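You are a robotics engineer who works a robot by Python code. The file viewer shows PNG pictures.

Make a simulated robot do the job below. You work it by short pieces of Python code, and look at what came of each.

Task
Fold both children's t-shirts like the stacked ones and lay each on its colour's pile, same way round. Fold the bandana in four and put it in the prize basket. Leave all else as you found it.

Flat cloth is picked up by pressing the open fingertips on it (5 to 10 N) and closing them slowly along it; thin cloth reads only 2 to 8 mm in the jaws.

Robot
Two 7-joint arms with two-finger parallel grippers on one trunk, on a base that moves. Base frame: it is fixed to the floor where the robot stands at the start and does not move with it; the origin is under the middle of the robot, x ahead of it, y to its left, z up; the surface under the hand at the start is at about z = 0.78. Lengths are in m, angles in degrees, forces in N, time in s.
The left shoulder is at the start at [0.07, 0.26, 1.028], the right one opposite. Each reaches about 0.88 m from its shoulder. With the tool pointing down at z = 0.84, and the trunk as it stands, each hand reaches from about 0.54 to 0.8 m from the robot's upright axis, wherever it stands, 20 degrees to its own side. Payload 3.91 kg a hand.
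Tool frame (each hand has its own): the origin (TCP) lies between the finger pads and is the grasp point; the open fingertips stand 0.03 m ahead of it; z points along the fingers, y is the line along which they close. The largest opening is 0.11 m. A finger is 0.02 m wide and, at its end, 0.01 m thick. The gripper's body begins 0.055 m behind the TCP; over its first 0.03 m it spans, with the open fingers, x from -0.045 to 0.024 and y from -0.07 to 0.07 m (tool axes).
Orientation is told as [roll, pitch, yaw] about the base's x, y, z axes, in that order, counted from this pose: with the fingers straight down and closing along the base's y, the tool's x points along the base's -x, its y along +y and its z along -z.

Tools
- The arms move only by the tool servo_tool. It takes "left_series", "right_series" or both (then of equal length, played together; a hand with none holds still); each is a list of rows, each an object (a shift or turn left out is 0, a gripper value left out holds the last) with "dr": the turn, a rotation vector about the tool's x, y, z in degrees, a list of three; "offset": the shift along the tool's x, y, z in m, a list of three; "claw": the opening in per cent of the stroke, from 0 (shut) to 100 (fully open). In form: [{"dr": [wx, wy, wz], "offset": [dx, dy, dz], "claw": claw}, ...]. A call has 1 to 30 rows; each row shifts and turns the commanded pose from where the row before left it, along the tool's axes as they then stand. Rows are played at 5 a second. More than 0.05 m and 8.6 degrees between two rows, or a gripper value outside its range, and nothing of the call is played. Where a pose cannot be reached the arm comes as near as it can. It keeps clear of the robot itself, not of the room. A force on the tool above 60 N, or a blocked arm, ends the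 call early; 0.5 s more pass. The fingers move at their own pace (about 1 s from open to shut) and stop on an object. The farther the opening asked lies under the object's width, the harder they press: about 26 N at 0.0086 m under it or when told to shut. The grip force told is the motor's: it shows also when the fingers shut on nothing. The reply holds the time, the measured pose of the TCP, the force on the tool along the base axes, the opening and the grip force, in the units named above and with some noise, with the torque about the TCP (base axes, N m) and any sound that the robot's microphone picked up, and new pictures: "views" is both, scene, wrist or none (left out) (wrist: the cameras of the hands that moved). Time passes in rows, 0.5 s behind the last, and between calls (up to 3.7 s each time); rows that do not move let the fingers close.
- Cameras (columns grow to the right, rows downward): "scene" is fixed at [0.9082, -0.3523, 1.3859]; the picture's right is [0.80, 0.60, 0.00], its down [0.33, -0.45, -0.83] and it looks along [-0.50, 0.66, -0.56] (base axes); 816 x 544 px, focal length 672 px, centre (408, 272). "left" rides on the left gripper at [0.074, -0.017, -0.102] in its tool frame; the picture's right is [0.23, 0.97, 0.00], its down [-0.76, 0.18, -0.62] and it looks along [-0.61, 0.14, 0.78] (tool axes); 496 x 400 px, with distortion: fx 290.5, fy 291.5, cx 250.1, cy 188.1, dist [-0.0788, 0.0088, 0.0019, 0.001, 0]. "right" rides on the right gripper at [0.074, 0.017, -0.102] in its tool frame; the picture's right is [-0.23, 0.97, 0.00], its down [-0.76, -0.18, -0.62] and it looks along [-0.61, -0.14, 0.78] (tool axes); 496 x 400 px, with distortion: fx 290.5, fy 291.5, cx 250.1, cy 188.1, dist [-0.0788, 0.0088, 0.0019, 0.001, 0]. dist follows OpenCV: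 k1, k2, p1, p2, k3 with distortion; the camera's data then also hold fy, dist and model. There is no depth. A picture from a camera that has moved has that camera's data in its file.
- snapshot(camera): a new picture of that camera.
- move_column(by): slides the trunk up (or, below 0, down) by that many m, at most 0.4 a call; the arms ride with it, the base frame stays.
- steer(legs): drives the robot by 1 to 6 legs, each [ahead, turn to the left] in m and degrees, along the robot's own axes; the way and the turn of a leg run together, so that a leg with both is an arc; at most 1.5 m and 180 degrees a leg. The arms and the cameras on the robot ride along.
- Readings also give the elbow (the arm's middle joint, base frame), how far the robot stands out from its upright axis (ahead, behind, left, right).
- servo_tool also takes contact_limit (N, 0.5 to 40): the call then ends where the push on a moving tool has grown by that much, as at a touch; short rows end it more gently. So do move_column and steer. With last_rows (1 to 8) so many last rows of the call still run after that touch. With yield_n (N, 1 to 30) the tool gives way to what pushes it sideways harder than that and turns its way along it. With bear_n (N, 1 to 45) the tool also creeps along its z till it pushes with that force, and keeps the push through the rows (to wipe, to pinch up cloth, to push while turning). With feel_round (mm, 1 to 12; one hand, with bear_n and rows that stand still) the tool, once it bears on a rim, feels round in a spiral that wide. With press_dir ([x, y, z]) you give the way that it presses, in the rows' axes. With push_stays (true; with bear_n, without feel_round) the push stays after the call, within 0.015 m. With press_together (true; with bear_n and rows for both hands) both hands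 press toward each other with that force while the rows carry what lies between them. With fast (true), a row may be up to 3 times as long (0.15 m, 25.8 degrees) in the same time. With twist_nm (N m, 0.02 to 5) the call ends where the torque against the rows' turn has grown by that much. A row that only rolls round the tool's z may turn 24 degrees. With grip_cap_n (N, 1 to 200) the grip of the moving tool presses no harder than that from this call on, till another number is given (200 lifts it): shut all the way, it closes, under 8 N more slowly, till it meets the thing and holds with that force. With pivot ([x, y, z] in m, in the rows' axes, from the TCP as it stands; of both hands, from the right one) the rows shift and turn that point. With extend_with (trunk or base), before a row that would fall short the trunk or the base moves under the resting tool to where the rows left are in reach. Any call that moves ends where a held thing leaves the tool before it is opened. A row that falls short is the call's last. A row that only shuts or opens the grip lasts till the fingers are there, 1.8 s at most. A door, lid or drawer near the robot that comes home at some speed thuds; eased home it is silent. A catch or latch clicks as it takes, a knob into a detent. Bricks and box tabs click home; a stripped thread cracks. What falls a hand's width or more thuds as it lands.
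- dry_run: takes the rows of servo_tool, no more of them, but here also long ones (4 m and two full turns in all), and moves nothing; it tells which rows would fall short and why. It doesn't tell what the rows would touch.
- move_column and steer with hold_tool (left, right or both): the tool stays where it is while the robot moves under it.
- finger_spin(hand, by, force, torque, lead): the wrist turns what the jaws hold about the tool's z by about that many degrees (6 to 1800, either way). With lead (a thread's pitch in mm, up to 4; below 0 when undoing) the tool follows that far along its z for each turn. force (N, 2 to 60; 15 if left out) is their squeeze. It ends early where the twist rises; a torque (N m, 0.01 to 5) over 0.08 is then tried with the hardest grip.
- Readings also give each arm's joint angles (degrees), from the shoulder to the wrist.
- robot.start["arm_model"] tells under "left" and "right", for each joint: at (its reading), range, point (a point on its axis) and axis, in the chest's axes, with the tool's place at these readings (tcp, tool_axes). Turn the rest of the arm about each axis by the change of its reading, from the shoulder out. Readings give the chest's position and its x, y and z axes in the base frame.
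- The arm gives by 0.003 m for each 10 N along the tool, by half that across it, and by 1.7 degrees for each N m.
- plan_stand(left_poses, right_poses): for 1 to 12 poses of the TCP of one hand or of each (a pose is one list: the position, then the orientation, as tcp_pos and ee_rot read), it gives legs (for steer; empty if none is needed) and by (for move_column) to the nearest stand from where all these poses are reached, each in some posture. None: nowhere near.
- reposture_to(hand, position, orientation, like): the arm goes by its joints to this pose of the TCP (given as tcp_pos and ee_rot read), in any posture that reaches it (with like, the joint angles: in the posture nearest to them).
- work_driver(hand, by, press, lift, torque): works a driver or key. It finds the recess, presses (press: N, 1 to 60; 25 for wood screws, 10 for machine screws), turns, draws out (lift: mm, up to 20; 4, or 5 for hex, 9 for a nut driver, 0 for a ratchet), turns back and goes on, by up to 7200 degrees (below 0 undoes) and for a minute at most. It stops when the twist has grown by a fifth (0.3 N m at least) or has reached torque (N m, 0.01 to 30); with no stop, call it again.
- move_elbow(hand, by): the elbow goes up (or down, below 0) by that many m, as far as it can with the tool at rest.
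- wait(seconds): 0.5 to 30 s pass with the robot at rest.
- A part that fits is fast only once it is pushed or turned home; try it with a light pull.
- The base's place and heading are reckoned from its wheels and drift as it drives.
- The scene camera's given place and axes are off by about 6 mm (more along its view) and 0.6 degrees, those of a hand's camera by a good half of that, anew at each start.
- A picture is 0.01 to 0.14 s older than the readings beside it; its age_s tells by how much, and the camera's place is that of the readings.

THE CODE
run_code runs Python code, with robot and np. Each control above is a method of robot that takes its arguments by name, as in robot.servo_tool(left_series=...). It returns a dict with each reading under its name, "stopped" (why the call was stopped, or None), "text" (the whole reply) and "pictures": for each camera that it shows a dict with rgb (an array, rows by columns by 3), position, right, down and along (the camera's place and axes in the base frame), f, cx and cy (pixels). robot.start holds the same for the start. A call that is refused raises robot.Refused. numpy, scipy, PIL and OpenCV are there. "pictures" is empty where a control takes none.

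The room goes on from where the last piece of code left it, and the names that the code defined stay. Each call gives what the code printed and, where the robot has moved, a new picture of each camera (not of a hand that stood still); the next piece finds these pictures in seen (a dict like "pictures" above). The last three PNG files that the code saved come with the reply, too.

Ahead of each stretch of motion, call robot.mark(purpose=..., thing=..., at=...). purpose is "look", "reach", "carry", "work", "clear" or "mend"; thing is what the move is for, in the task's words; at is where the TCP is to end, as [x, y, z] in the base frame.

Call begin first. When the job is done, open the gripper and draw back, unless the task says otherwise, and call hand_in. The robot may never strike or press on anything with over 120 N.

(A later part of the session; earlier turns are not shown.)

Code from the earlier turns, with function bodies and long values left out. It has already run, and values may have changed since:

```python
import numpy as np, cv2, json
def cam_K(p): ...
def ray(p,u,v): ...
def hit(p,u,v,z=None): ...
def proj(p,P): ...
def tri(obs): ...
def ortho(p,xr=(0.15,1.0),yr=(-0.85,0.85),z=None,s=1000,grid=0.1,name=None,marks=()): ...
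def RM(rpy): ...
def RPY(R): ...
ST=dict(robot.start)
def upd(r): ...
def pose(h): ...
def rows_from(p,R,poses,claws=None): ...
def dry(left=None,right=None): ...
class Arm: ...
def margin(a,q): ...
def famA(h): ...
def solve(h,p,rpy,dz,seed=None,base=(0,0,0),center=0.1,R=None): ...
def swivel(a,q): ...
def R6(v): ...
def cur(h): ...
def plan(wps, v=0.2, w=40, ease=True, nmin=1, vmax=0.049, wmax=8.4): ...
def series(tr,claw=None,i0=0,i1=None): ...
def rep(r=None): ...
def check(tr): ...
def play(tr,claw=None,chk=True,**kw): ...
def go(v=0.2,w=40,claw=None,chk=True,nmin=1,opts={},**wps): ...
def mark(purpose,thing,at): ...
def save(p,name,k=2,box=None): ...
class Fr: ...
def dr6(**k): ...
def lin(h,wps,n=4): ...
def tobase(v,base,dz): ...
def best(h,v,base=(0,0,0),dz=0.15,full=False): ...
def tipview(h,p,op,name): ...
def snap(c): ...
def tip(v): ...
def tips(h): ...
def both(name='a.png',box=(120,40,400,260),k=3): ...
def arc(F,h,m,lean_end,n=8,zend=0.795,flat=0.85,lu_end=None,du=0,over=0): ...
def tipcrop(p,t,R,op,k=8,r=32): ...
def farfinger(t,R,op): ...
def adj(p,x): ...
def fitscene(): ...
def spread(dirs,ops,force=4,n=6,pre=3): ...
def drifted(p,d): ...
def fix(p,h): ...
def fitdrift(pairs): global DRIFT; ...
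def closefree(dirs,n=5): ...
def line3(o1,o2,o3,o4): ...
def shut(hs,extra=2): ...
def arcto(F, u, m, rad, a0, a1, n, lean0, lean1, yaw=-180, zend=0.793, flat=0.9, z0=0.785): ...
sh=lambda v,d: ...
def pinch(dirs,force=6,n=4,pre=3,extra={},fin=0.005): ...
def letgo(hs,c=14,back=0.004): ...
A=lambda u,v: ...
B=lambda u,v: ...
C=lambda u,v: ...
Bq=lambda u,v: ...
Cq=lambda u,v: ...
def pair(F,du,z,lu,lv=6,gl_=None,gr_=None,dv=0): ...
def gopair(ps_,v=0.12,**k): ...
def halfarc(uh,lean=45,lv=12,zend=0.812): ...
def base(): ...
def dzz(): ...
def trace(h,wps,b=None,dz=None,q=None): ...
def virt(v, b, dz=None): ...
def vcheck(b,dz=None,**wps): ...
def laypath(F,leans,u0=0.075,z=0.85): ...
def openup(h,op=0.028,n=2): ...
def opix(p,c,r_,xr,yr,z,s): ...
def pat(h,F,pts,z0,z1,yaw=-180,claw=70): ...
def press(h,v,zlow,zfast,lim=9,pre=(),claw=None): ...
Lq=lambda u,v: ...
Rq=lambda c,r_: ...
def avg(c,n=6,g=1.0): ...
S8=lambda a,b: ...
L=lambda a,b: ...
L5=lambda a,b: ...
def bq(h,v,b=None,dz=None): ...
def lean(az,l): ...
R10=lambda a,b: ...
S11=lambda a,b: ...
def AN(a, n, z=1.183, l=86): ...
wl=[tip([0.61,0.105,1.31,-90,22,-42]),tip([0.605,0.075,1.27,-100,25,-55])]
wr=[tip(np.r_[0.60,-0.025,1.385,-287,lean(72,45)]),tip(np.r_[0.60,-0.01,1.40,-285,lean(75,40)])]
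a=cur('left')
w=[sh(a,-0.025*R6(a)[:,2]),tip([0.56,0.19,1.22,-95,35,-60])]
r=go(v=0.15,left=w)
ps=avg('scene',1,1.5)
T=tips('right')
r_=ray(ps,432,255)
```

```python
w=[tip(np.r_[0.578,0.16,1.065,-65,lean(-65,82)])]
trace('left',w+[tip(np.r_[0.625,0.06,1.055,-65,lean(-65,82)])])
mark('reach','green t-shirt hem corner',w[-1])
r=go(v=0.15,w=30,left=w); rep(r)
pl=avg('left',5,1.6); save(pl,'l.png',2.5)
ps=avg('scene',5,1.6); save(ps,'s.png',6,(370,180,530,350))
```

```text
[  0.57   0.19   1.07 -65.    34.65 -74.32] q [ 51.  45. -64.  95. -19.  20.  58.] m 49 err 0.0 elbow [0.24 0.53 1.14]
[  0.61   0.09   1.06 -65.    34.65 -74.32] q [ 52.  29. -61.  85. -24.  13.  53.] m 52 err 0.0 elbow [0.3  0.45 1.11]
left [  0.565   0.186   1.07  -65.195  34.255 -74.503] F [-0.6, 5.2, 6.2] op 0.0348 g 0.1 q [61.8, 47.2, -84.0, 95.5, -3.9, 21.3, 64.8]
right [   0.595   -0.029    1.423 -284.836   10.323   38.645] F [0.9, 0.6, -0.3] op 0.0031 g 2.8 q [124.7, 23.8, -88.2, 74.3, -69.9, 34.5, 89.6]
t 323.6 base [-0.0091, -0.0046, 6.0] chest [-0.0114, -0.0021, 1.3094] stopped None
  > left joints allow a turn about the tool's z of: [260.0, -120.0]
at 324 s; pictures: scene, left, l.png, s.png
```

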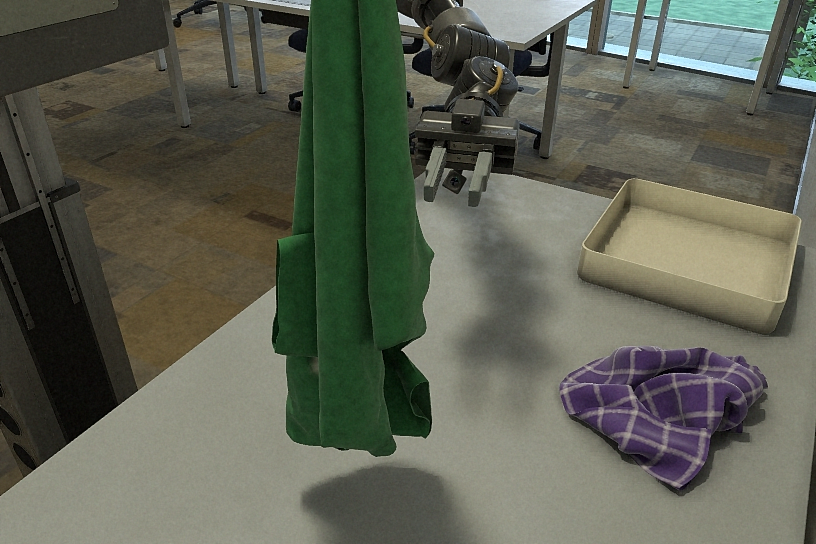

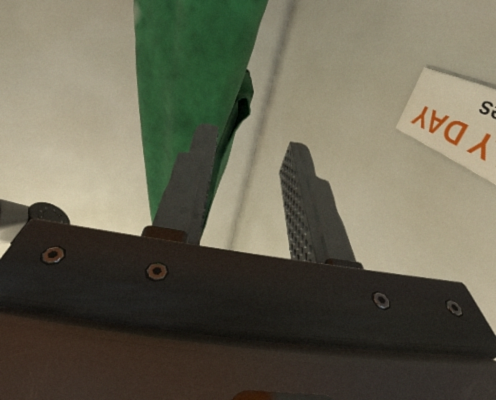

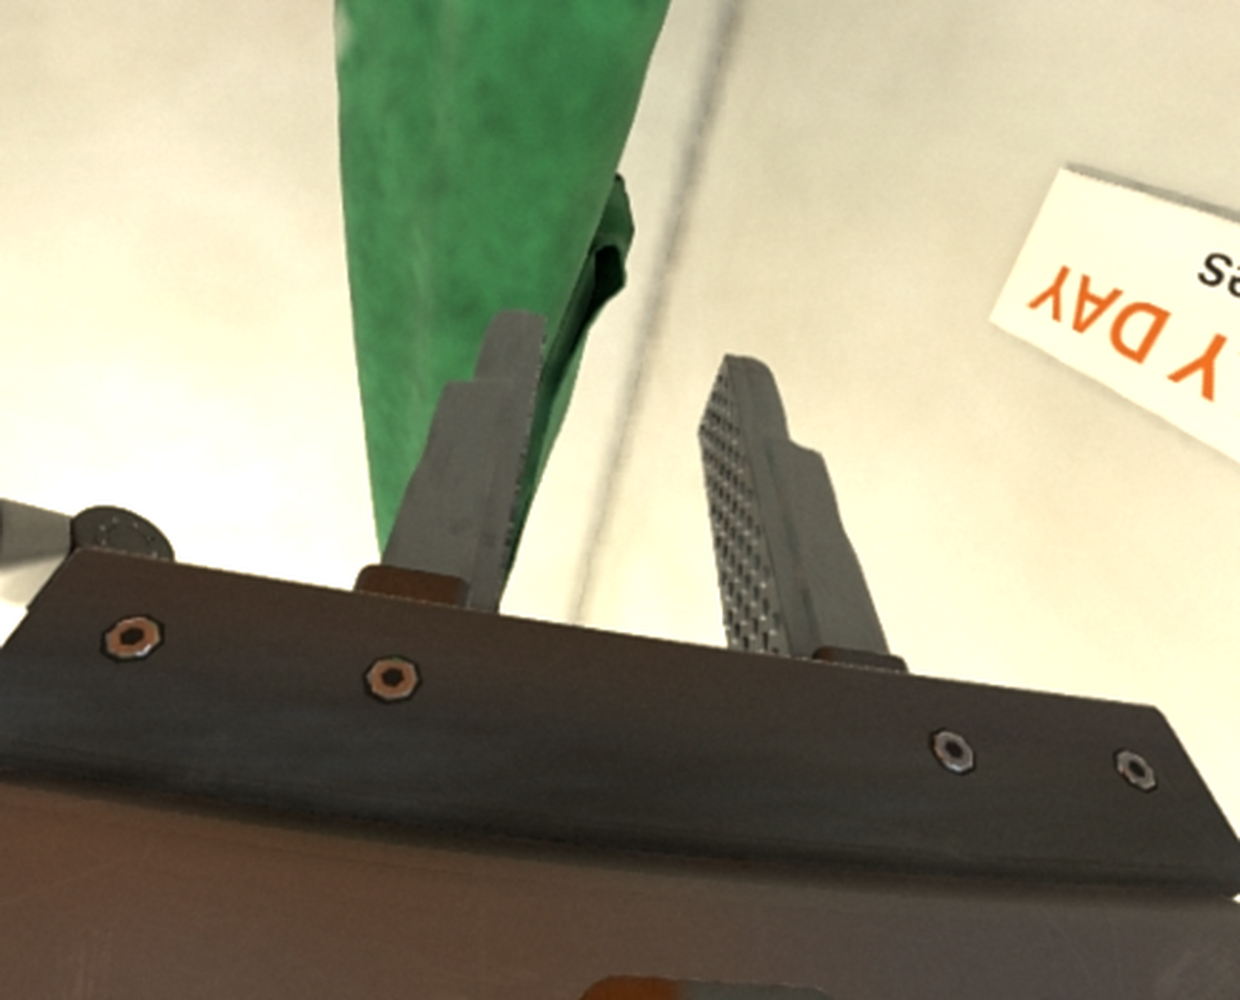

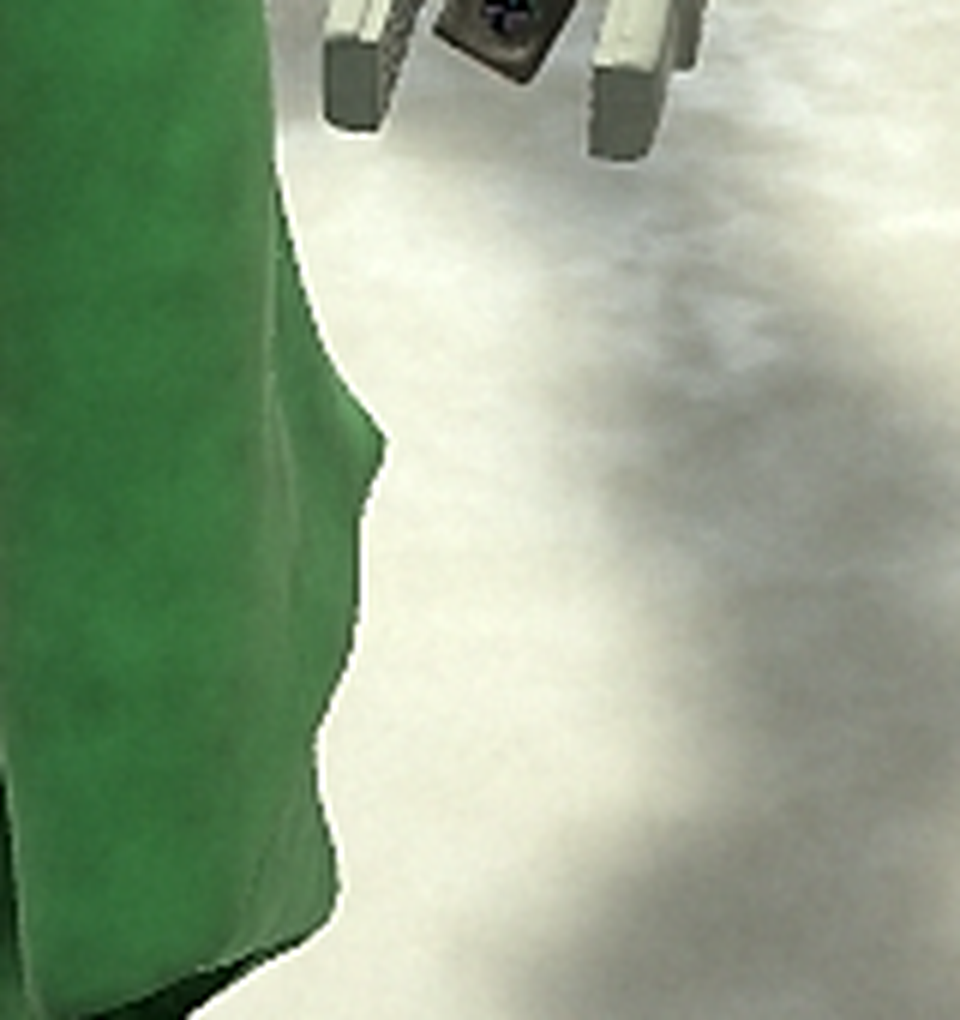

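```python
pl=avg('left',10,2.0); save(pl,'l.png',10,(195,40,285,190))
S6=lambda a,b:(370+a/6-.5,180+b/6-.5)
for a,b in [((387,440),(625,283)),((387,440),(610,247)),((360,520),(610,247)),((360,520),(633,232)),((355,640),(633,232)),((320,745),(622,178)),((340,890),(622,178)),((320,340),(590,325))]:
    X,e=tri([(ps,*S6(*a)),(pl,*L(*b))]);print(a,b,X.round(4),np.round(e,4),round(np.linalg.norm(X-T),3))
```

```text
(387, 440) (625, 283) [0.6413 0.0426 1.0825] [0.0012 0.0012] 0.325
(387, 440) (610, 247) [0.6202 0.0689 1.0621] [0.0038 0.0038] 0.348
(360, 520) (610, 247) [0.6362 0.0396 1.0698] [0.0039 0.0039] 0.336
(360, 520) (633, 232) [0.6335 0.0503 1.0614] [0.0003 0.0003] 0.346
(355, 640) (633, 232) [0.6552 0.0161 1.0693] [0.0015 0.0015] 0.336
(320, 745) (622, 178) [0.6471 0.0163 1.0487] [0.0037 0.0037] 0.356
(340, 890) (622, 178) [ 0.6674 -0.0132  1.053 ] [0.0076 0.0076] 0.354
(320, 340) (590, 325) [0.6379 0.0299 1.1044] [0.0021 0.0021] 0.301
at 324 s; pictures: l.png
```

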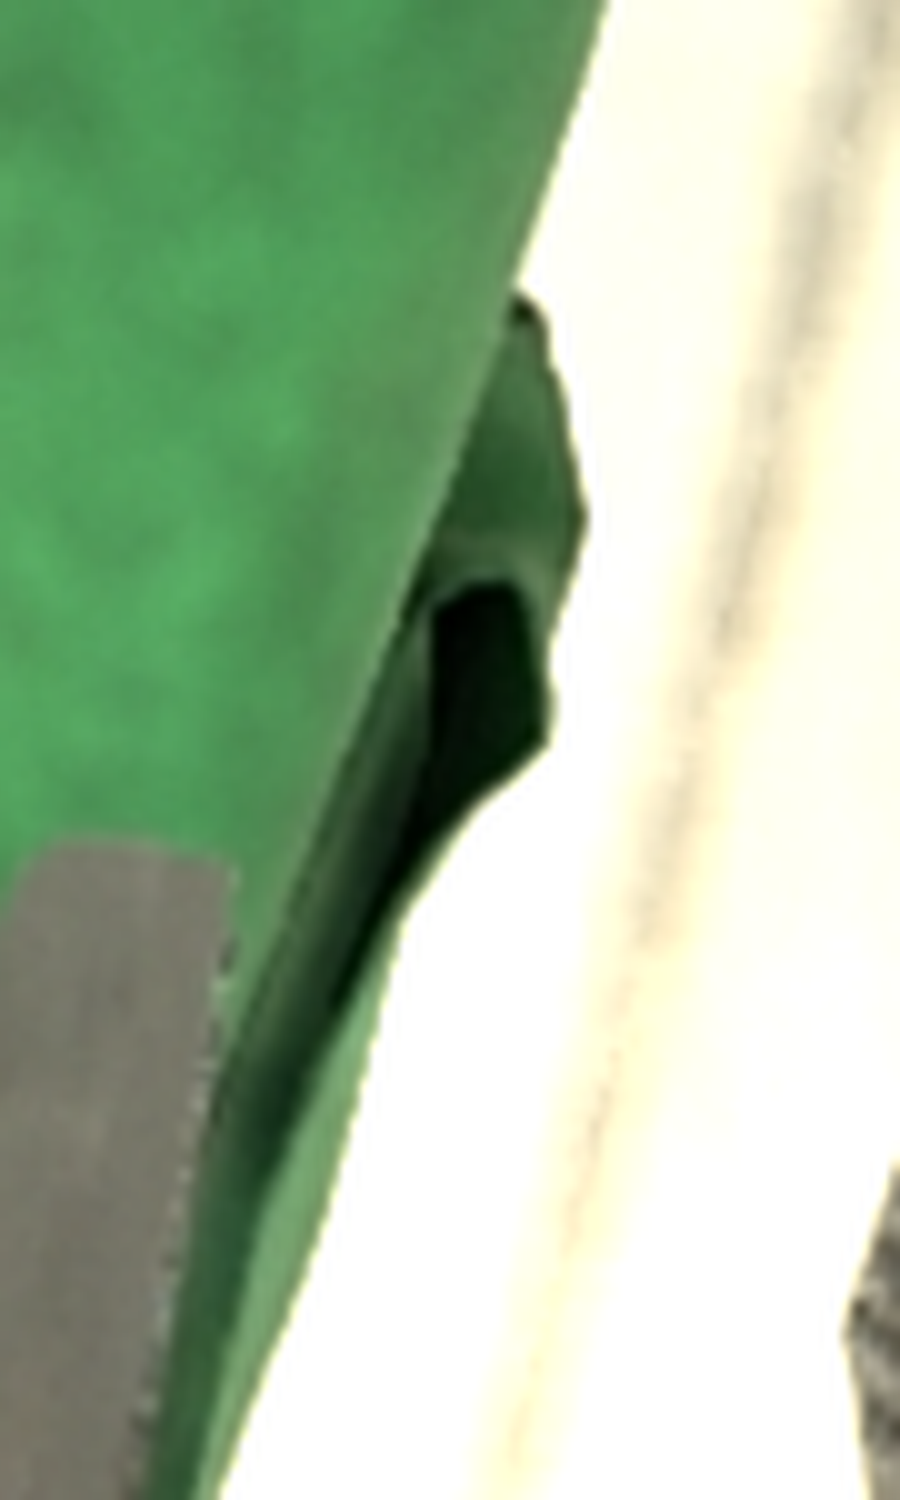

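```python
pl_a=pl
w=[tip(np.r_[0.640,0.115,1.072,-95,lean(-95,84)])]
trace('left',w+[tip(np.r_[0.63,0.03,1.07,-100,lean(-100,84)])])
r=go(v=0.1,w=25,left=w); rep(r)
pl=avg('left',8,1.8); save(pl,'l.png',6,(150,0,330,190))
```

```text
[  0.64   0.14   1.08 -95.    -7.32 -83.68] q [ 75.  17. -94.  39. -23.  77.  51.] m 37 err 0.0 elbow [0.38 0.38 1.21]
[   0.64    0.06    1.07 -100.    -14.59  -82.72] q [ 75.   9. -97.  37. -13.  75.  60.] m 32 err 0.0 elbow [0.39 0.33 1.21]
left [  0.642   0.145   1.076 -95.081  -7.306 -83.582] F [-1.1, 6.1, 5.0] op 0.0348 g 0.1 q [74.7, 18.2, -96.0, 40.2, -14.0, 76.1, 58.4]
right [   0.595   -0.029    1.423 -284.836   10.323   38.645] F [0.6, 0.4, -0.5] op 0.0031 g 2.5 q [124.7, 23.8, -88.2, 74.3, -69.9, 34.5, 89.6]
t 326.7 base [-0.0091, -0.0046, 6.0] chest [-0.0118, -0.0019, 1.3094] stopped None
  > left joints allow a turn about the tool's z of: [280.0, -140.0]
at 327 s; pictures: scene, left, l.png
```

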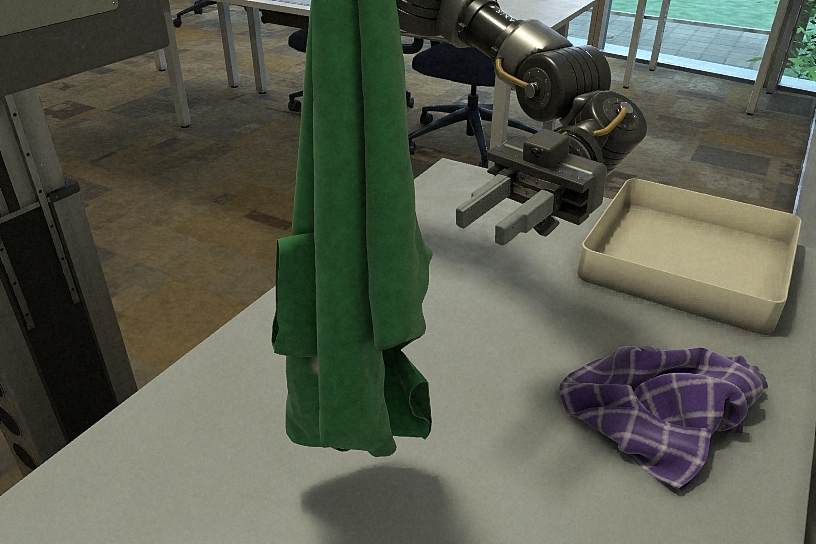

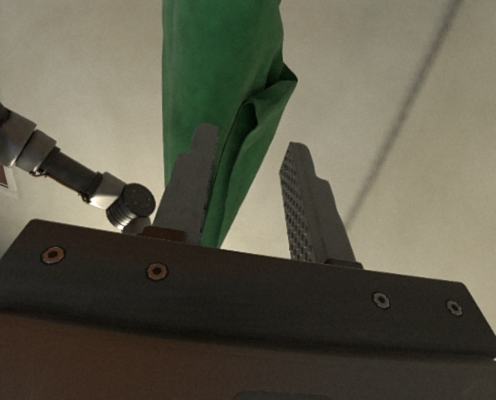

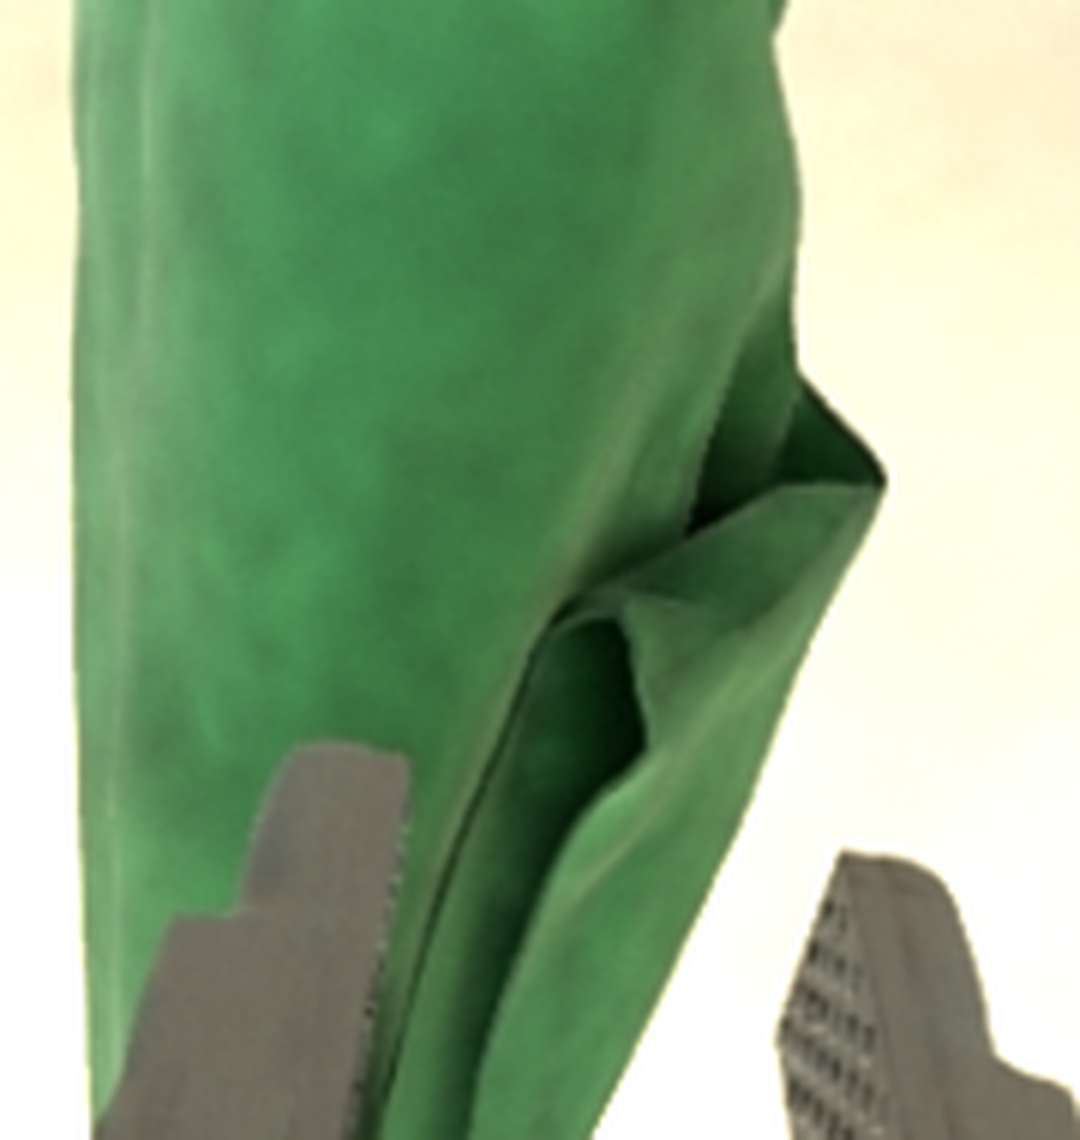

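```python
La=lambda a,b:(195+a/10-.5,40+b/10-.5);Lb=lambda a,b:(150+a/6-.5,b/6-.5)
for n,a,b in [('outer top',(548,742),(645,752)),('bottom outer',(520,590),(617,618)),('bottom inner',(432,610),(552,635)),('outer up',(405,920),(560,850)),('seam',(585,515),(780,487)),('far',(520,292),(885,485))]:
    X,e=tri([(pl_a,*La(*a)),(pl,*Lb(*b))]);print(n,X.round(4),np.round(e,4),round(np.linalg.norm(X-T),3),proj(ps,X).round(1))
for n,b in [('pleat',(555,620)),('pleat',(690,520)),('pleat',(470,810))]:
    r_=ray(pl,*Lb(*b));print(n,[((pl['position']+t*r_).round(3),((proj(pl_a,pl['position']+t*r_)-[195,40])*10).round()) for t in (0.19,0.205,0.22,0.235)])
```

```text
outer top [0.6433 0.0368 1.0853] [0.0001 0.0001] 0.321 [430.5 253.2]
bottom outer [0.6358 0.0379 1.0698] [0.0008 0.0008] 0.336 [423.6 265.2]
bottom inner [0.6284 0.0359 1.0738] [0.0002 0.0002] 0.331 [415.2 259.4]
outer up [0.6356 0.0295 1.1059] [0.0014 0.0014] 0.299 [418.1 232.4]
seam [0.6519 0.0188 1.0599] [0.0074 0.0074] 0.345 [425.3 292.1]
far [ 0.6745 -0.0478  1.0587] [0.0013 0.0013] 0.352 [396.5 345.9]
pleat [(array([0.629, 0.07 , 1.062]), array([633., 594.])), (array([0.629, 0.056, 1.066]), array([542., 588.])), (array([0.628, 0.041, 1.07 ]), array([460., 583.])), (array([0.628, 0.027, 1.074]), array([385., 578.]))]
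pleat [(array([0.641, 0.067, 1.049]), array([769., 448.])), (array([0.641, 0.052, 1.052]), array([682., 437.])), (array([0.642, 0.038, 1.055]), array([604., 428.])), (array([0.642, 0.023, 1.058]), array([533., 420.]))]
pleat [(array([0.625, 0.077, 1.082]), array([569., 853.])), (array([0.624, 0.063, 1.088]), array([478., 853.])), (array([0.623, 0.05 , 1.093]), array([395., 854.])), (array([0.623, 0.036, 1.099]), array([319., 855.]))]
at 327 s; pictures: none, as the robot has not moved
```

```python
opL=ST['left_opening'];azL=-88
def LI(x,y,z=1.083):
    n=np.array([-np.sin(np.radians(azL)),np.cos(np.radians(azL))])
    return tip(np.r_[np.array([x,y])+n*opL/2,z,azL,lean(azL,84)])
w=[LI(0.6345,0.065),LI(0.6355,0.038),LI(0.643,0.020)]
trace('left',w)
r=go(v=0.06,w=20,left=w)
pl=avg('left',1,1.8); save(pl,'l.png',6,(150,20,330,190))
ps=avg('scene',1,1.6); save(ps,'s.png',6,(370,180,530,350))
```

```text
[  0.65   0.1    1.09 -88.     2.93 -83.95] q [ 72.  19. -85.  51. -23.  59.  54.] m 42 err 0.0 elbow [0.37 0.39 1.2 ]
[  0.65   0.07   1.09 -88.     2.93 -83.95] q [ 72.  16. -82.  50. -26.  56.  52.] m 39 err 0.0 elbow [0.38 0.37 1.2 ]
[  0.66   0.05   1.09 -88.     2.93 -83.95] q [ 72.  13. -83.  46. -25.  57.  53.] m 36 err 0.0 elbow [0.38 0.35 1.2 ]
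at 331 s; pictures: scene, left, l.png, s.png
```

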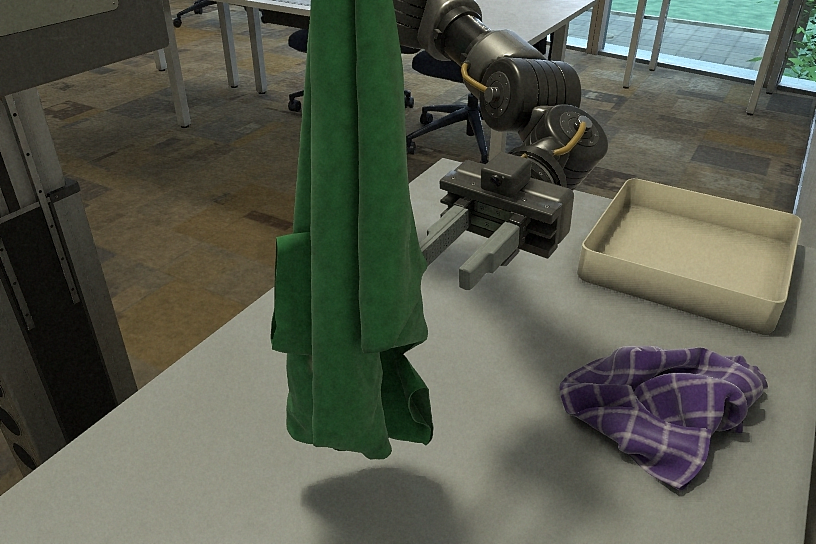

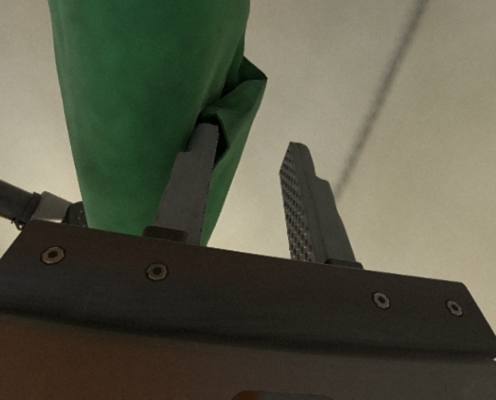

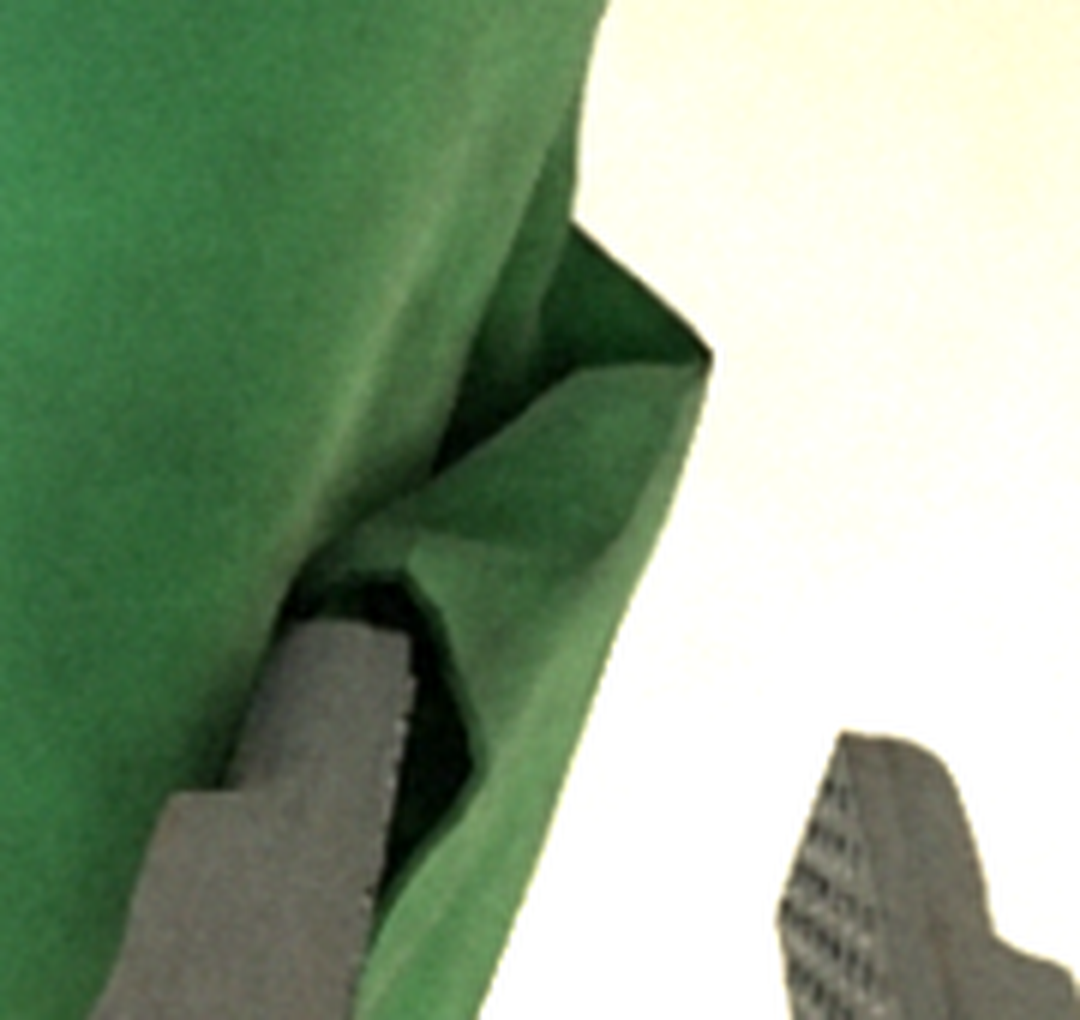

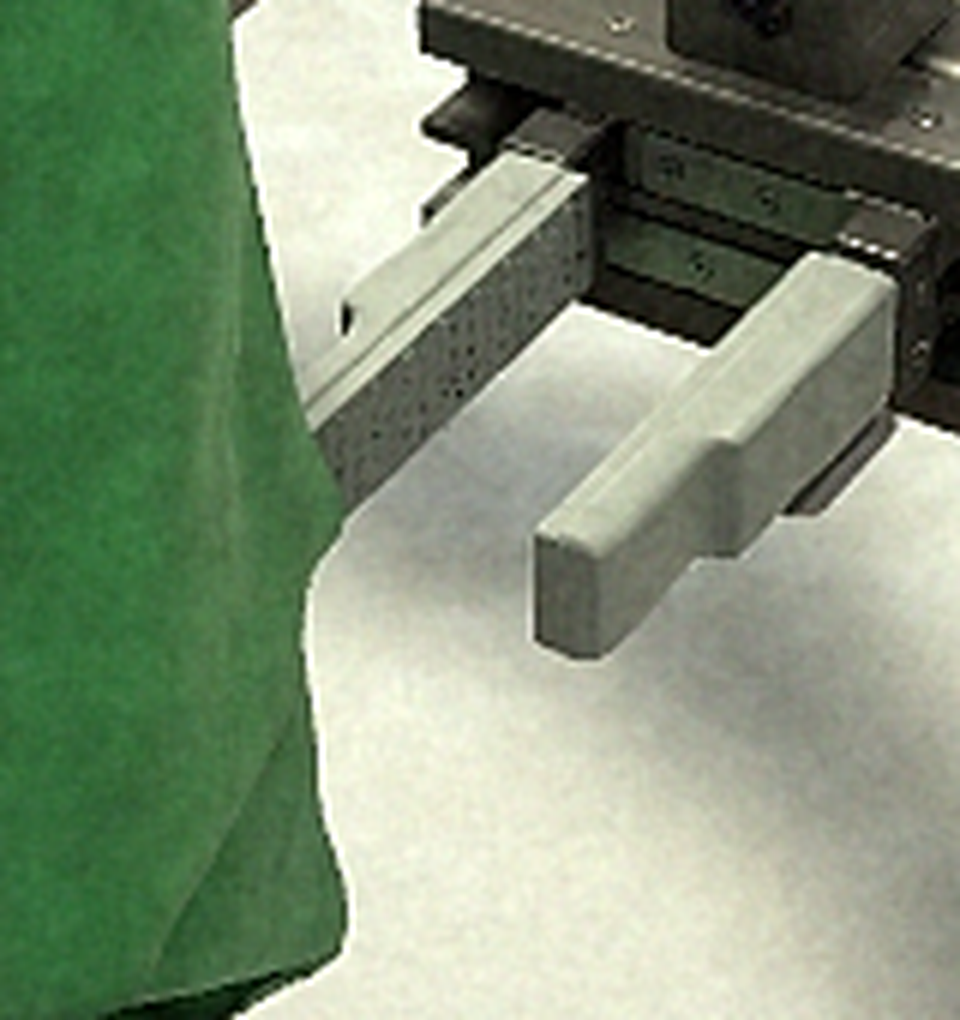

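```python
def LI2(x,y,az,z=1.083,l=84):
    n=np.array([-np.sin(np.radians(az)),np.cos(np.radians(az))])
    return tip(np.r_[np.array([x,y])+n*opL/2,z,az,lean(az,l)])
D=np.array([-0.10,0.04,0])
a=cur('right')
wl=[LI2(0.643-0.05-0.005,0.020+0.02-0.003,-108),LI2(0.643-0.10-0.014,0.020+0.04-0.008,-128)]
wr=[sh(a,D/2),sh(a,D)]
trace('left',wl);trace('right',wr)
print(check(plan({'left':wl,'right':wr})))
```

```text
[   0.61    0.06    1.09 -108.    -25.96  -79.89] q [  77.    9. -101.   37.  -12.   83.   60.] m 32 err 0.0 elbow [0.4  0.33 1.22]
[   0.56    0.06    1.09 -128.    -51.72  -66.19] q [  77.    4. -110.   33.    3.  101.   68.] m 14 err 0.0 elbow [0.4  0.3  1.21]
[   0.54   -0.01    1.42 -284.84   10.32   38.65] q [132.  27. -97.  90. -55.  35. 108.] m 29 err 0.0 elbow [ 0.37 -0.37  1.54]
[   0.5     0.01    1.42 -284.84   10.32   38.65] q [133.  27. -92. 100. -55.  31. 117.] m 29 err 0.0 elbow [ 0.36 -0.37  1.55]
every row is in reach
at 331 s; pictures: scene
```

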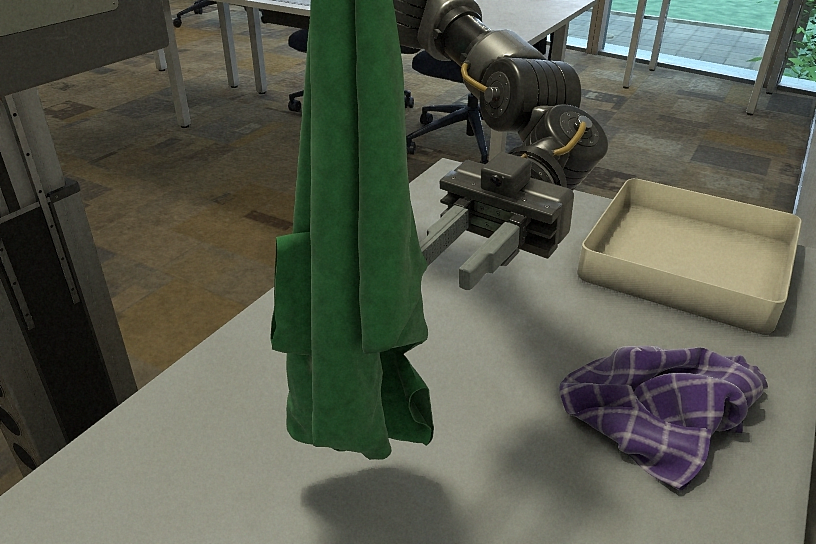

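```python
r=go(v=0.05,w=16,left=wl,right=wr); rep(r)
pl=avg('left',1,1.8); save(pl,'l.png',5,(130,0,350,200))
ps=avg('scene',1,1.6); save(ps,'s.png',6,(300,140,480,320))
```

```text
left [   0.561    0.065    1.087 -127.873  -51.786  -66.267] F [-1.0, 6.0, 3.4] op 0.0348 g 0.0 q [78.6, 2.6, -112.1, 30.8, -10.0, 102.8, 56.6]
right [   0.495    0.01     1.422 -284.836   10.323   38.645] F [0.3, 0.5, -0.6] op 0.0031 g 2.7 q [124.4, 25.9, -77.8, 97.6, -68.7, 26.3, 112.2]
t 336.2 base [-0.0091, -0.0046, 6.0] chest [-0.0115, -0.0025, 1.3095] stopped None
  > left joints allow a turn about the tool's z of: [240.0, -90.0]
  > right joints allow a turn about the tool's z of: [60.0, -300.0]
at 338 s; pictures: scene, right, left, l.png, s.png
```

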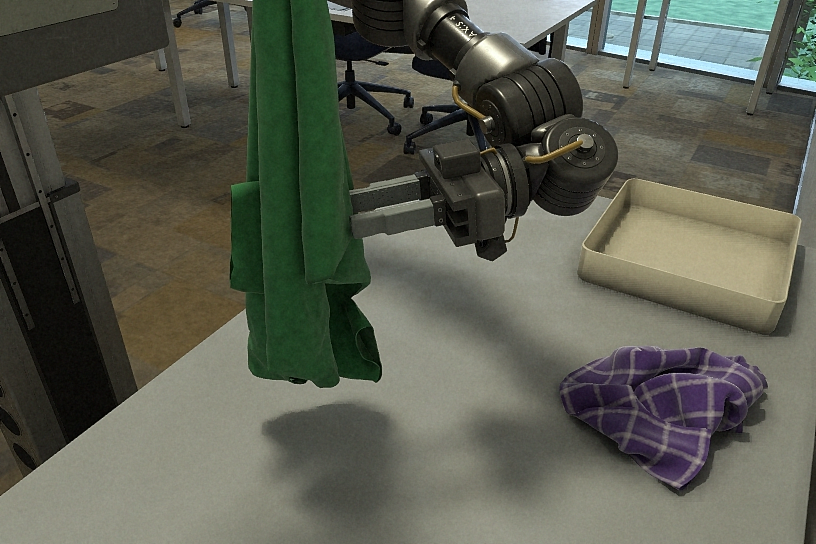

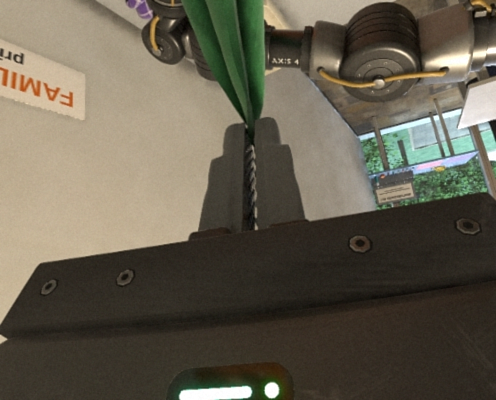

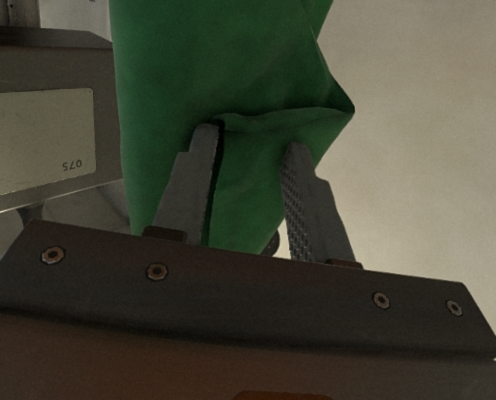

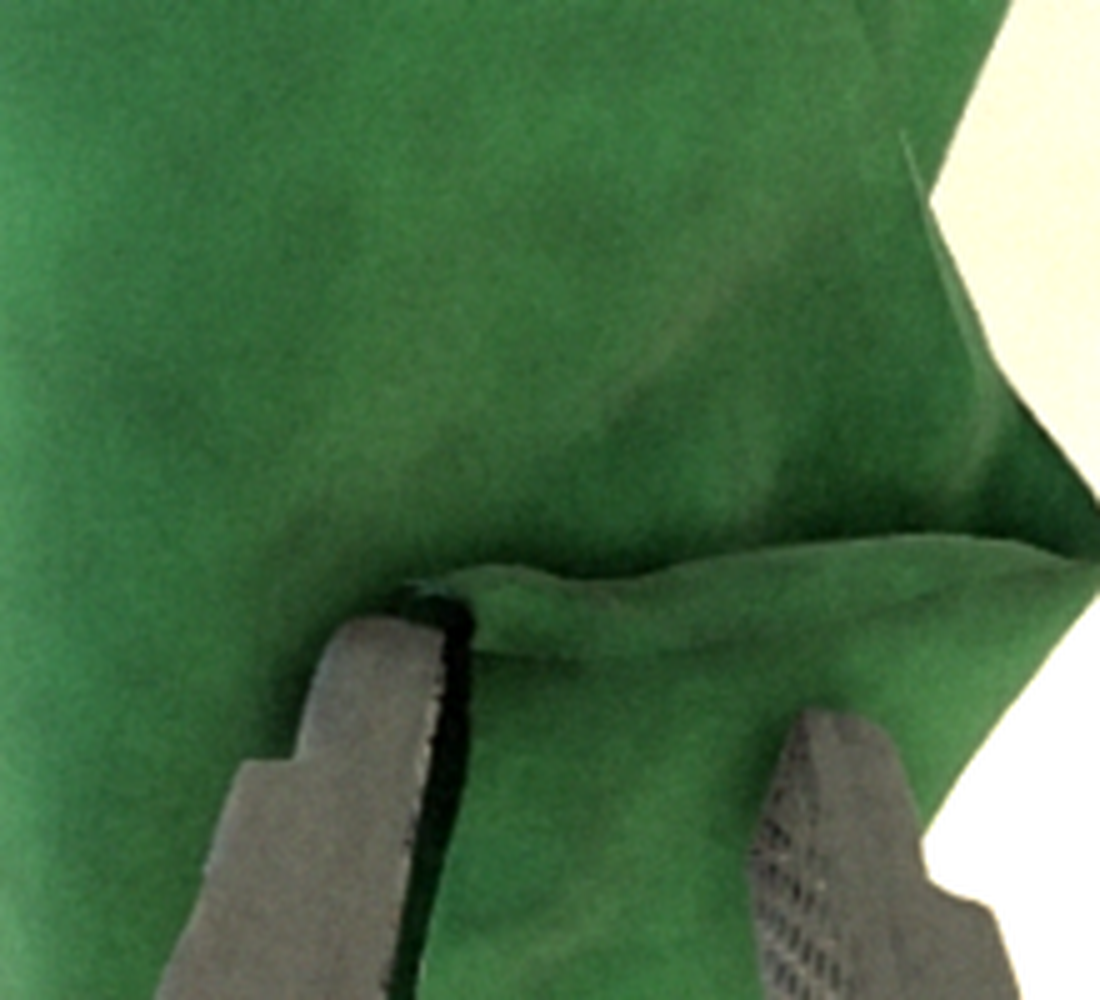

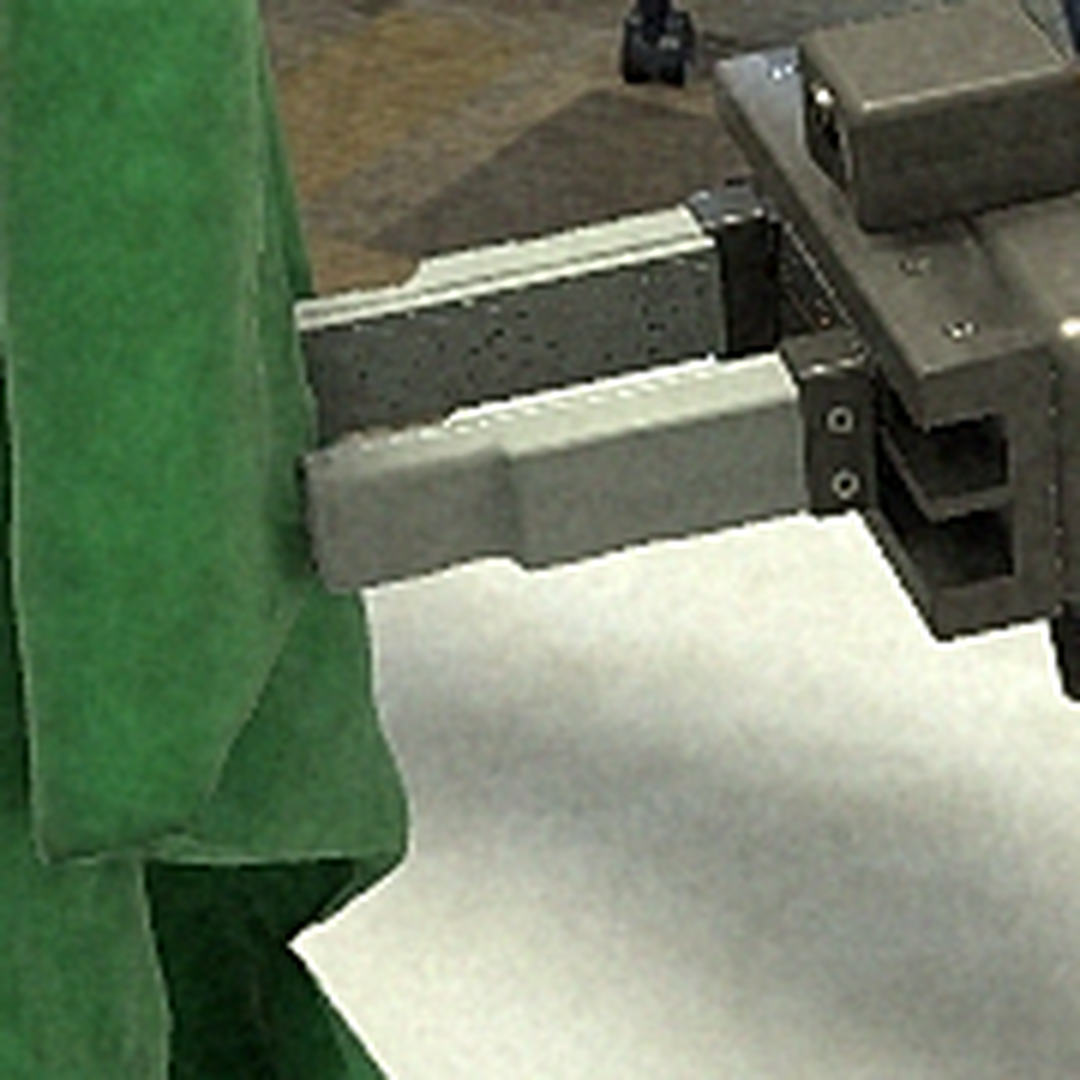

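```python
aL=np.array([np.cos(np.radians(-128)),np.sin(np.radians(-128))]);nL=np.array([-aL[1],aL[0]])
r=closefree({'left':-nL*0.015+aL*0.018},n=7); rep(r)
pl=avg('left',1,1.8); save(pl,'l.png',5,(130,0,350,200))
ps=avg('scene',1,1.6); save(ps,'s.png',6,(280,140,460,320))
```

```text
left [   0.538    0.059    1.087 -127.888  -51.97   -66.253] F [-1.0, 6.1, 3.4] op 0.0019 g 26.5 q [80.2, 8.1, -110.7, 45.3, -12.3, 94.0, 54.9]
right [   0.495    0.011    1.422 -284.836   10.323   38.645] F [0.4, 0.4, -0.6] op 0.0031 g 3.1 q [124.4, 25.9, -77.9, 97.6, -68.7, 26.3, 112.2]
t 341.3 base [-0.0091, -0.0046, 6.0] chest [-0.0116, -0.0021, 1.3095] stopped None
  > left joints allow a turn about the tool's z of: [250.0, -100.0]
at 342 s; pictures: scene, left, l.png, s.png
```

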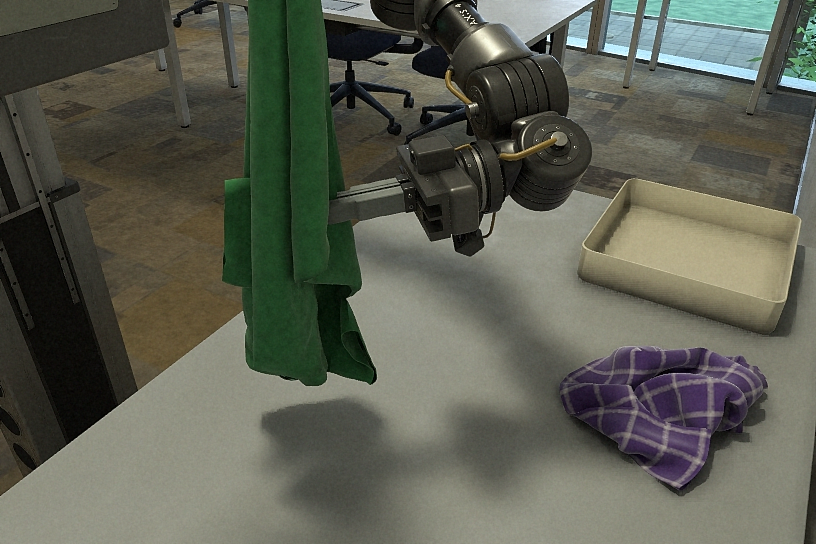

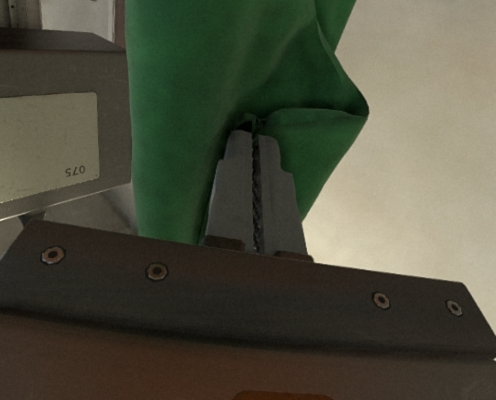

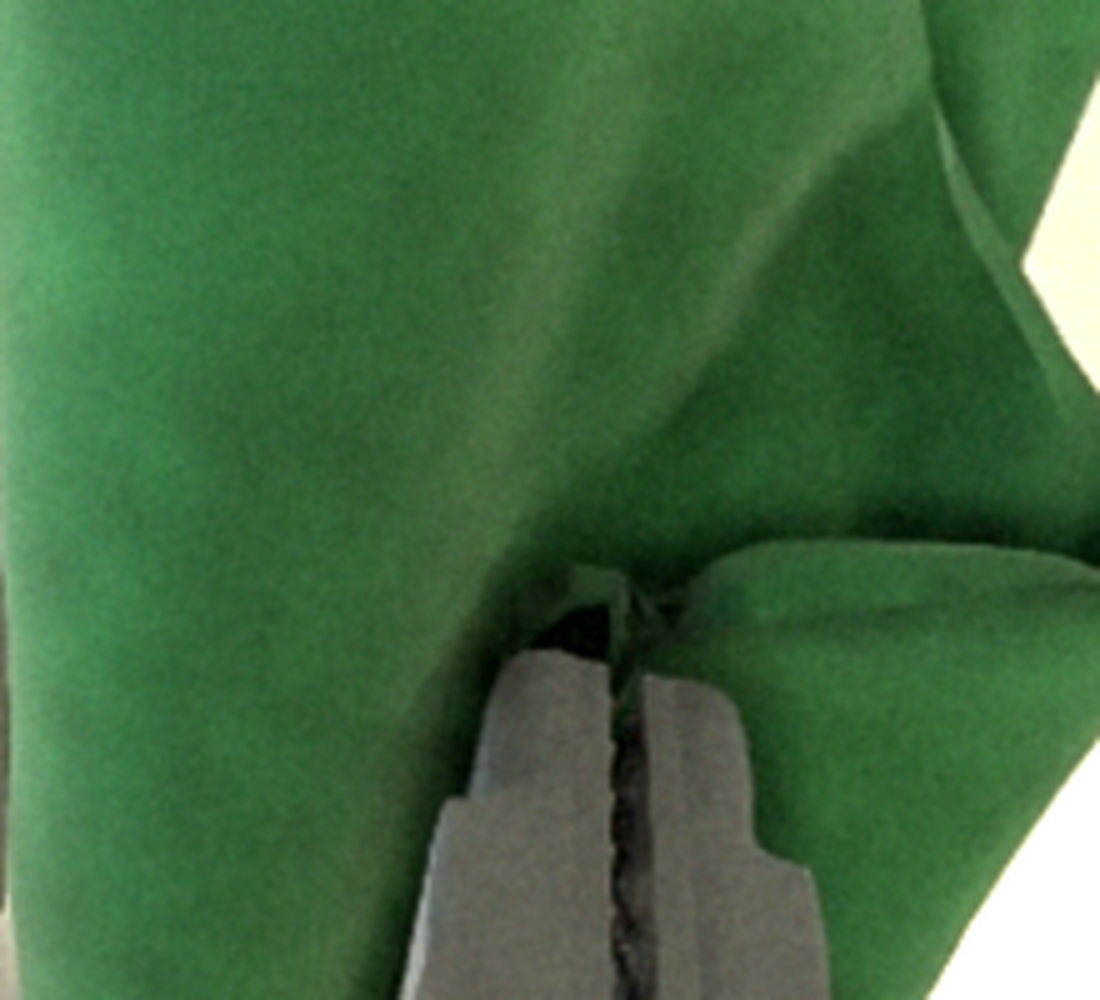

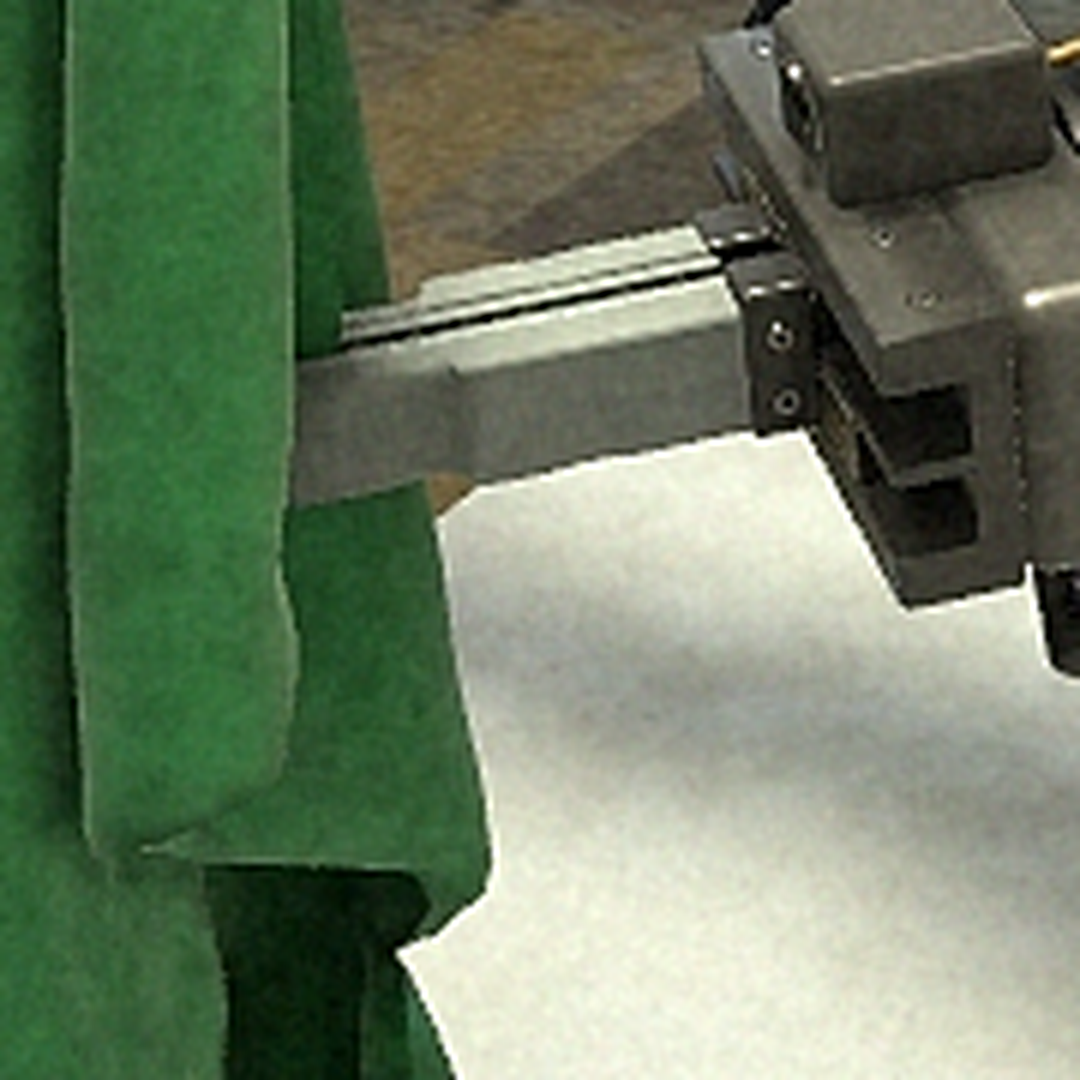

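```python
TL,TR=tips('left'),tips('right');print(TL,TR,np.linalg.norm(TL-TR))
wl=[tip(np.r_[0.545,0.09,1.10,-115,lean(-112,78)]),tip(np.r_[0.58,0.17,1.19,-100,lean(-90,55)]),tip(np.r_[0.62,0.175,1.325,-90,lean(-45,38)])]
wr=[tip(np.r_[0.52,0.01,1.395,-282,lean(73,40)]),tip(np.r_[0.57,-0.06,1.375,-276,lean(62,40)]),tip(np.r_[0.62,-0.14,1.325,-270,lean(50,42)])]
tr=plan({'left':wl,'right':wr},v=0.13,w=30)
def dist(tr): return np.round([np.linalg.norm(a[:3]+0.03*R6(a)[:,2]-b[:3]-0.03*R6(b)[:,2]) for a,b in zip(tr['left'],tr['right'])],3)
print(dist(tr))
mark('work','green t-shirt',wl[-1])
r=play(tr); rep(r)
```

```text
[0.51967891 0.03551626 1.08357055] [0.50007654 0.02933046 1.3985187 ] 0.3156182159901416
[0.316 0.315 0.312 0.309 0.307 0.304 0.301 0.299 0.297 0.297 0.297 0.294 0.291 0.291 0.292 0.295 0.301 0.31  0.315]
left [  0.605   0.188   1.349 -89.72   27.339 -26.862] F [-0.1, 1.3, 2.2] op 0.0019 g 25.8 q [132.6, 27.3, -116.7, 89.3, -43.1, 26.2, 72.3]
right [   0.607   -0.155    1.348 -270.06    27.34    32.139] F [0.6, 0.9, 0.3] op 0.0031 g 3.1 q [120.9, 44.4, -89.9, 99.7, -65.7, 13.6, 72.0]
t 346.6 base [-0.0091, -0.0046, 6.0] chest [-0.0116, -0.0019, 1.3089] stopped None
  > left joints allow a turn about the tool's z of: [260.0, -110.0]
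  > right joints allow a turn about the tool's z of: [100.0, -250.0]
at 347 s; pictures: scene, right, left
```

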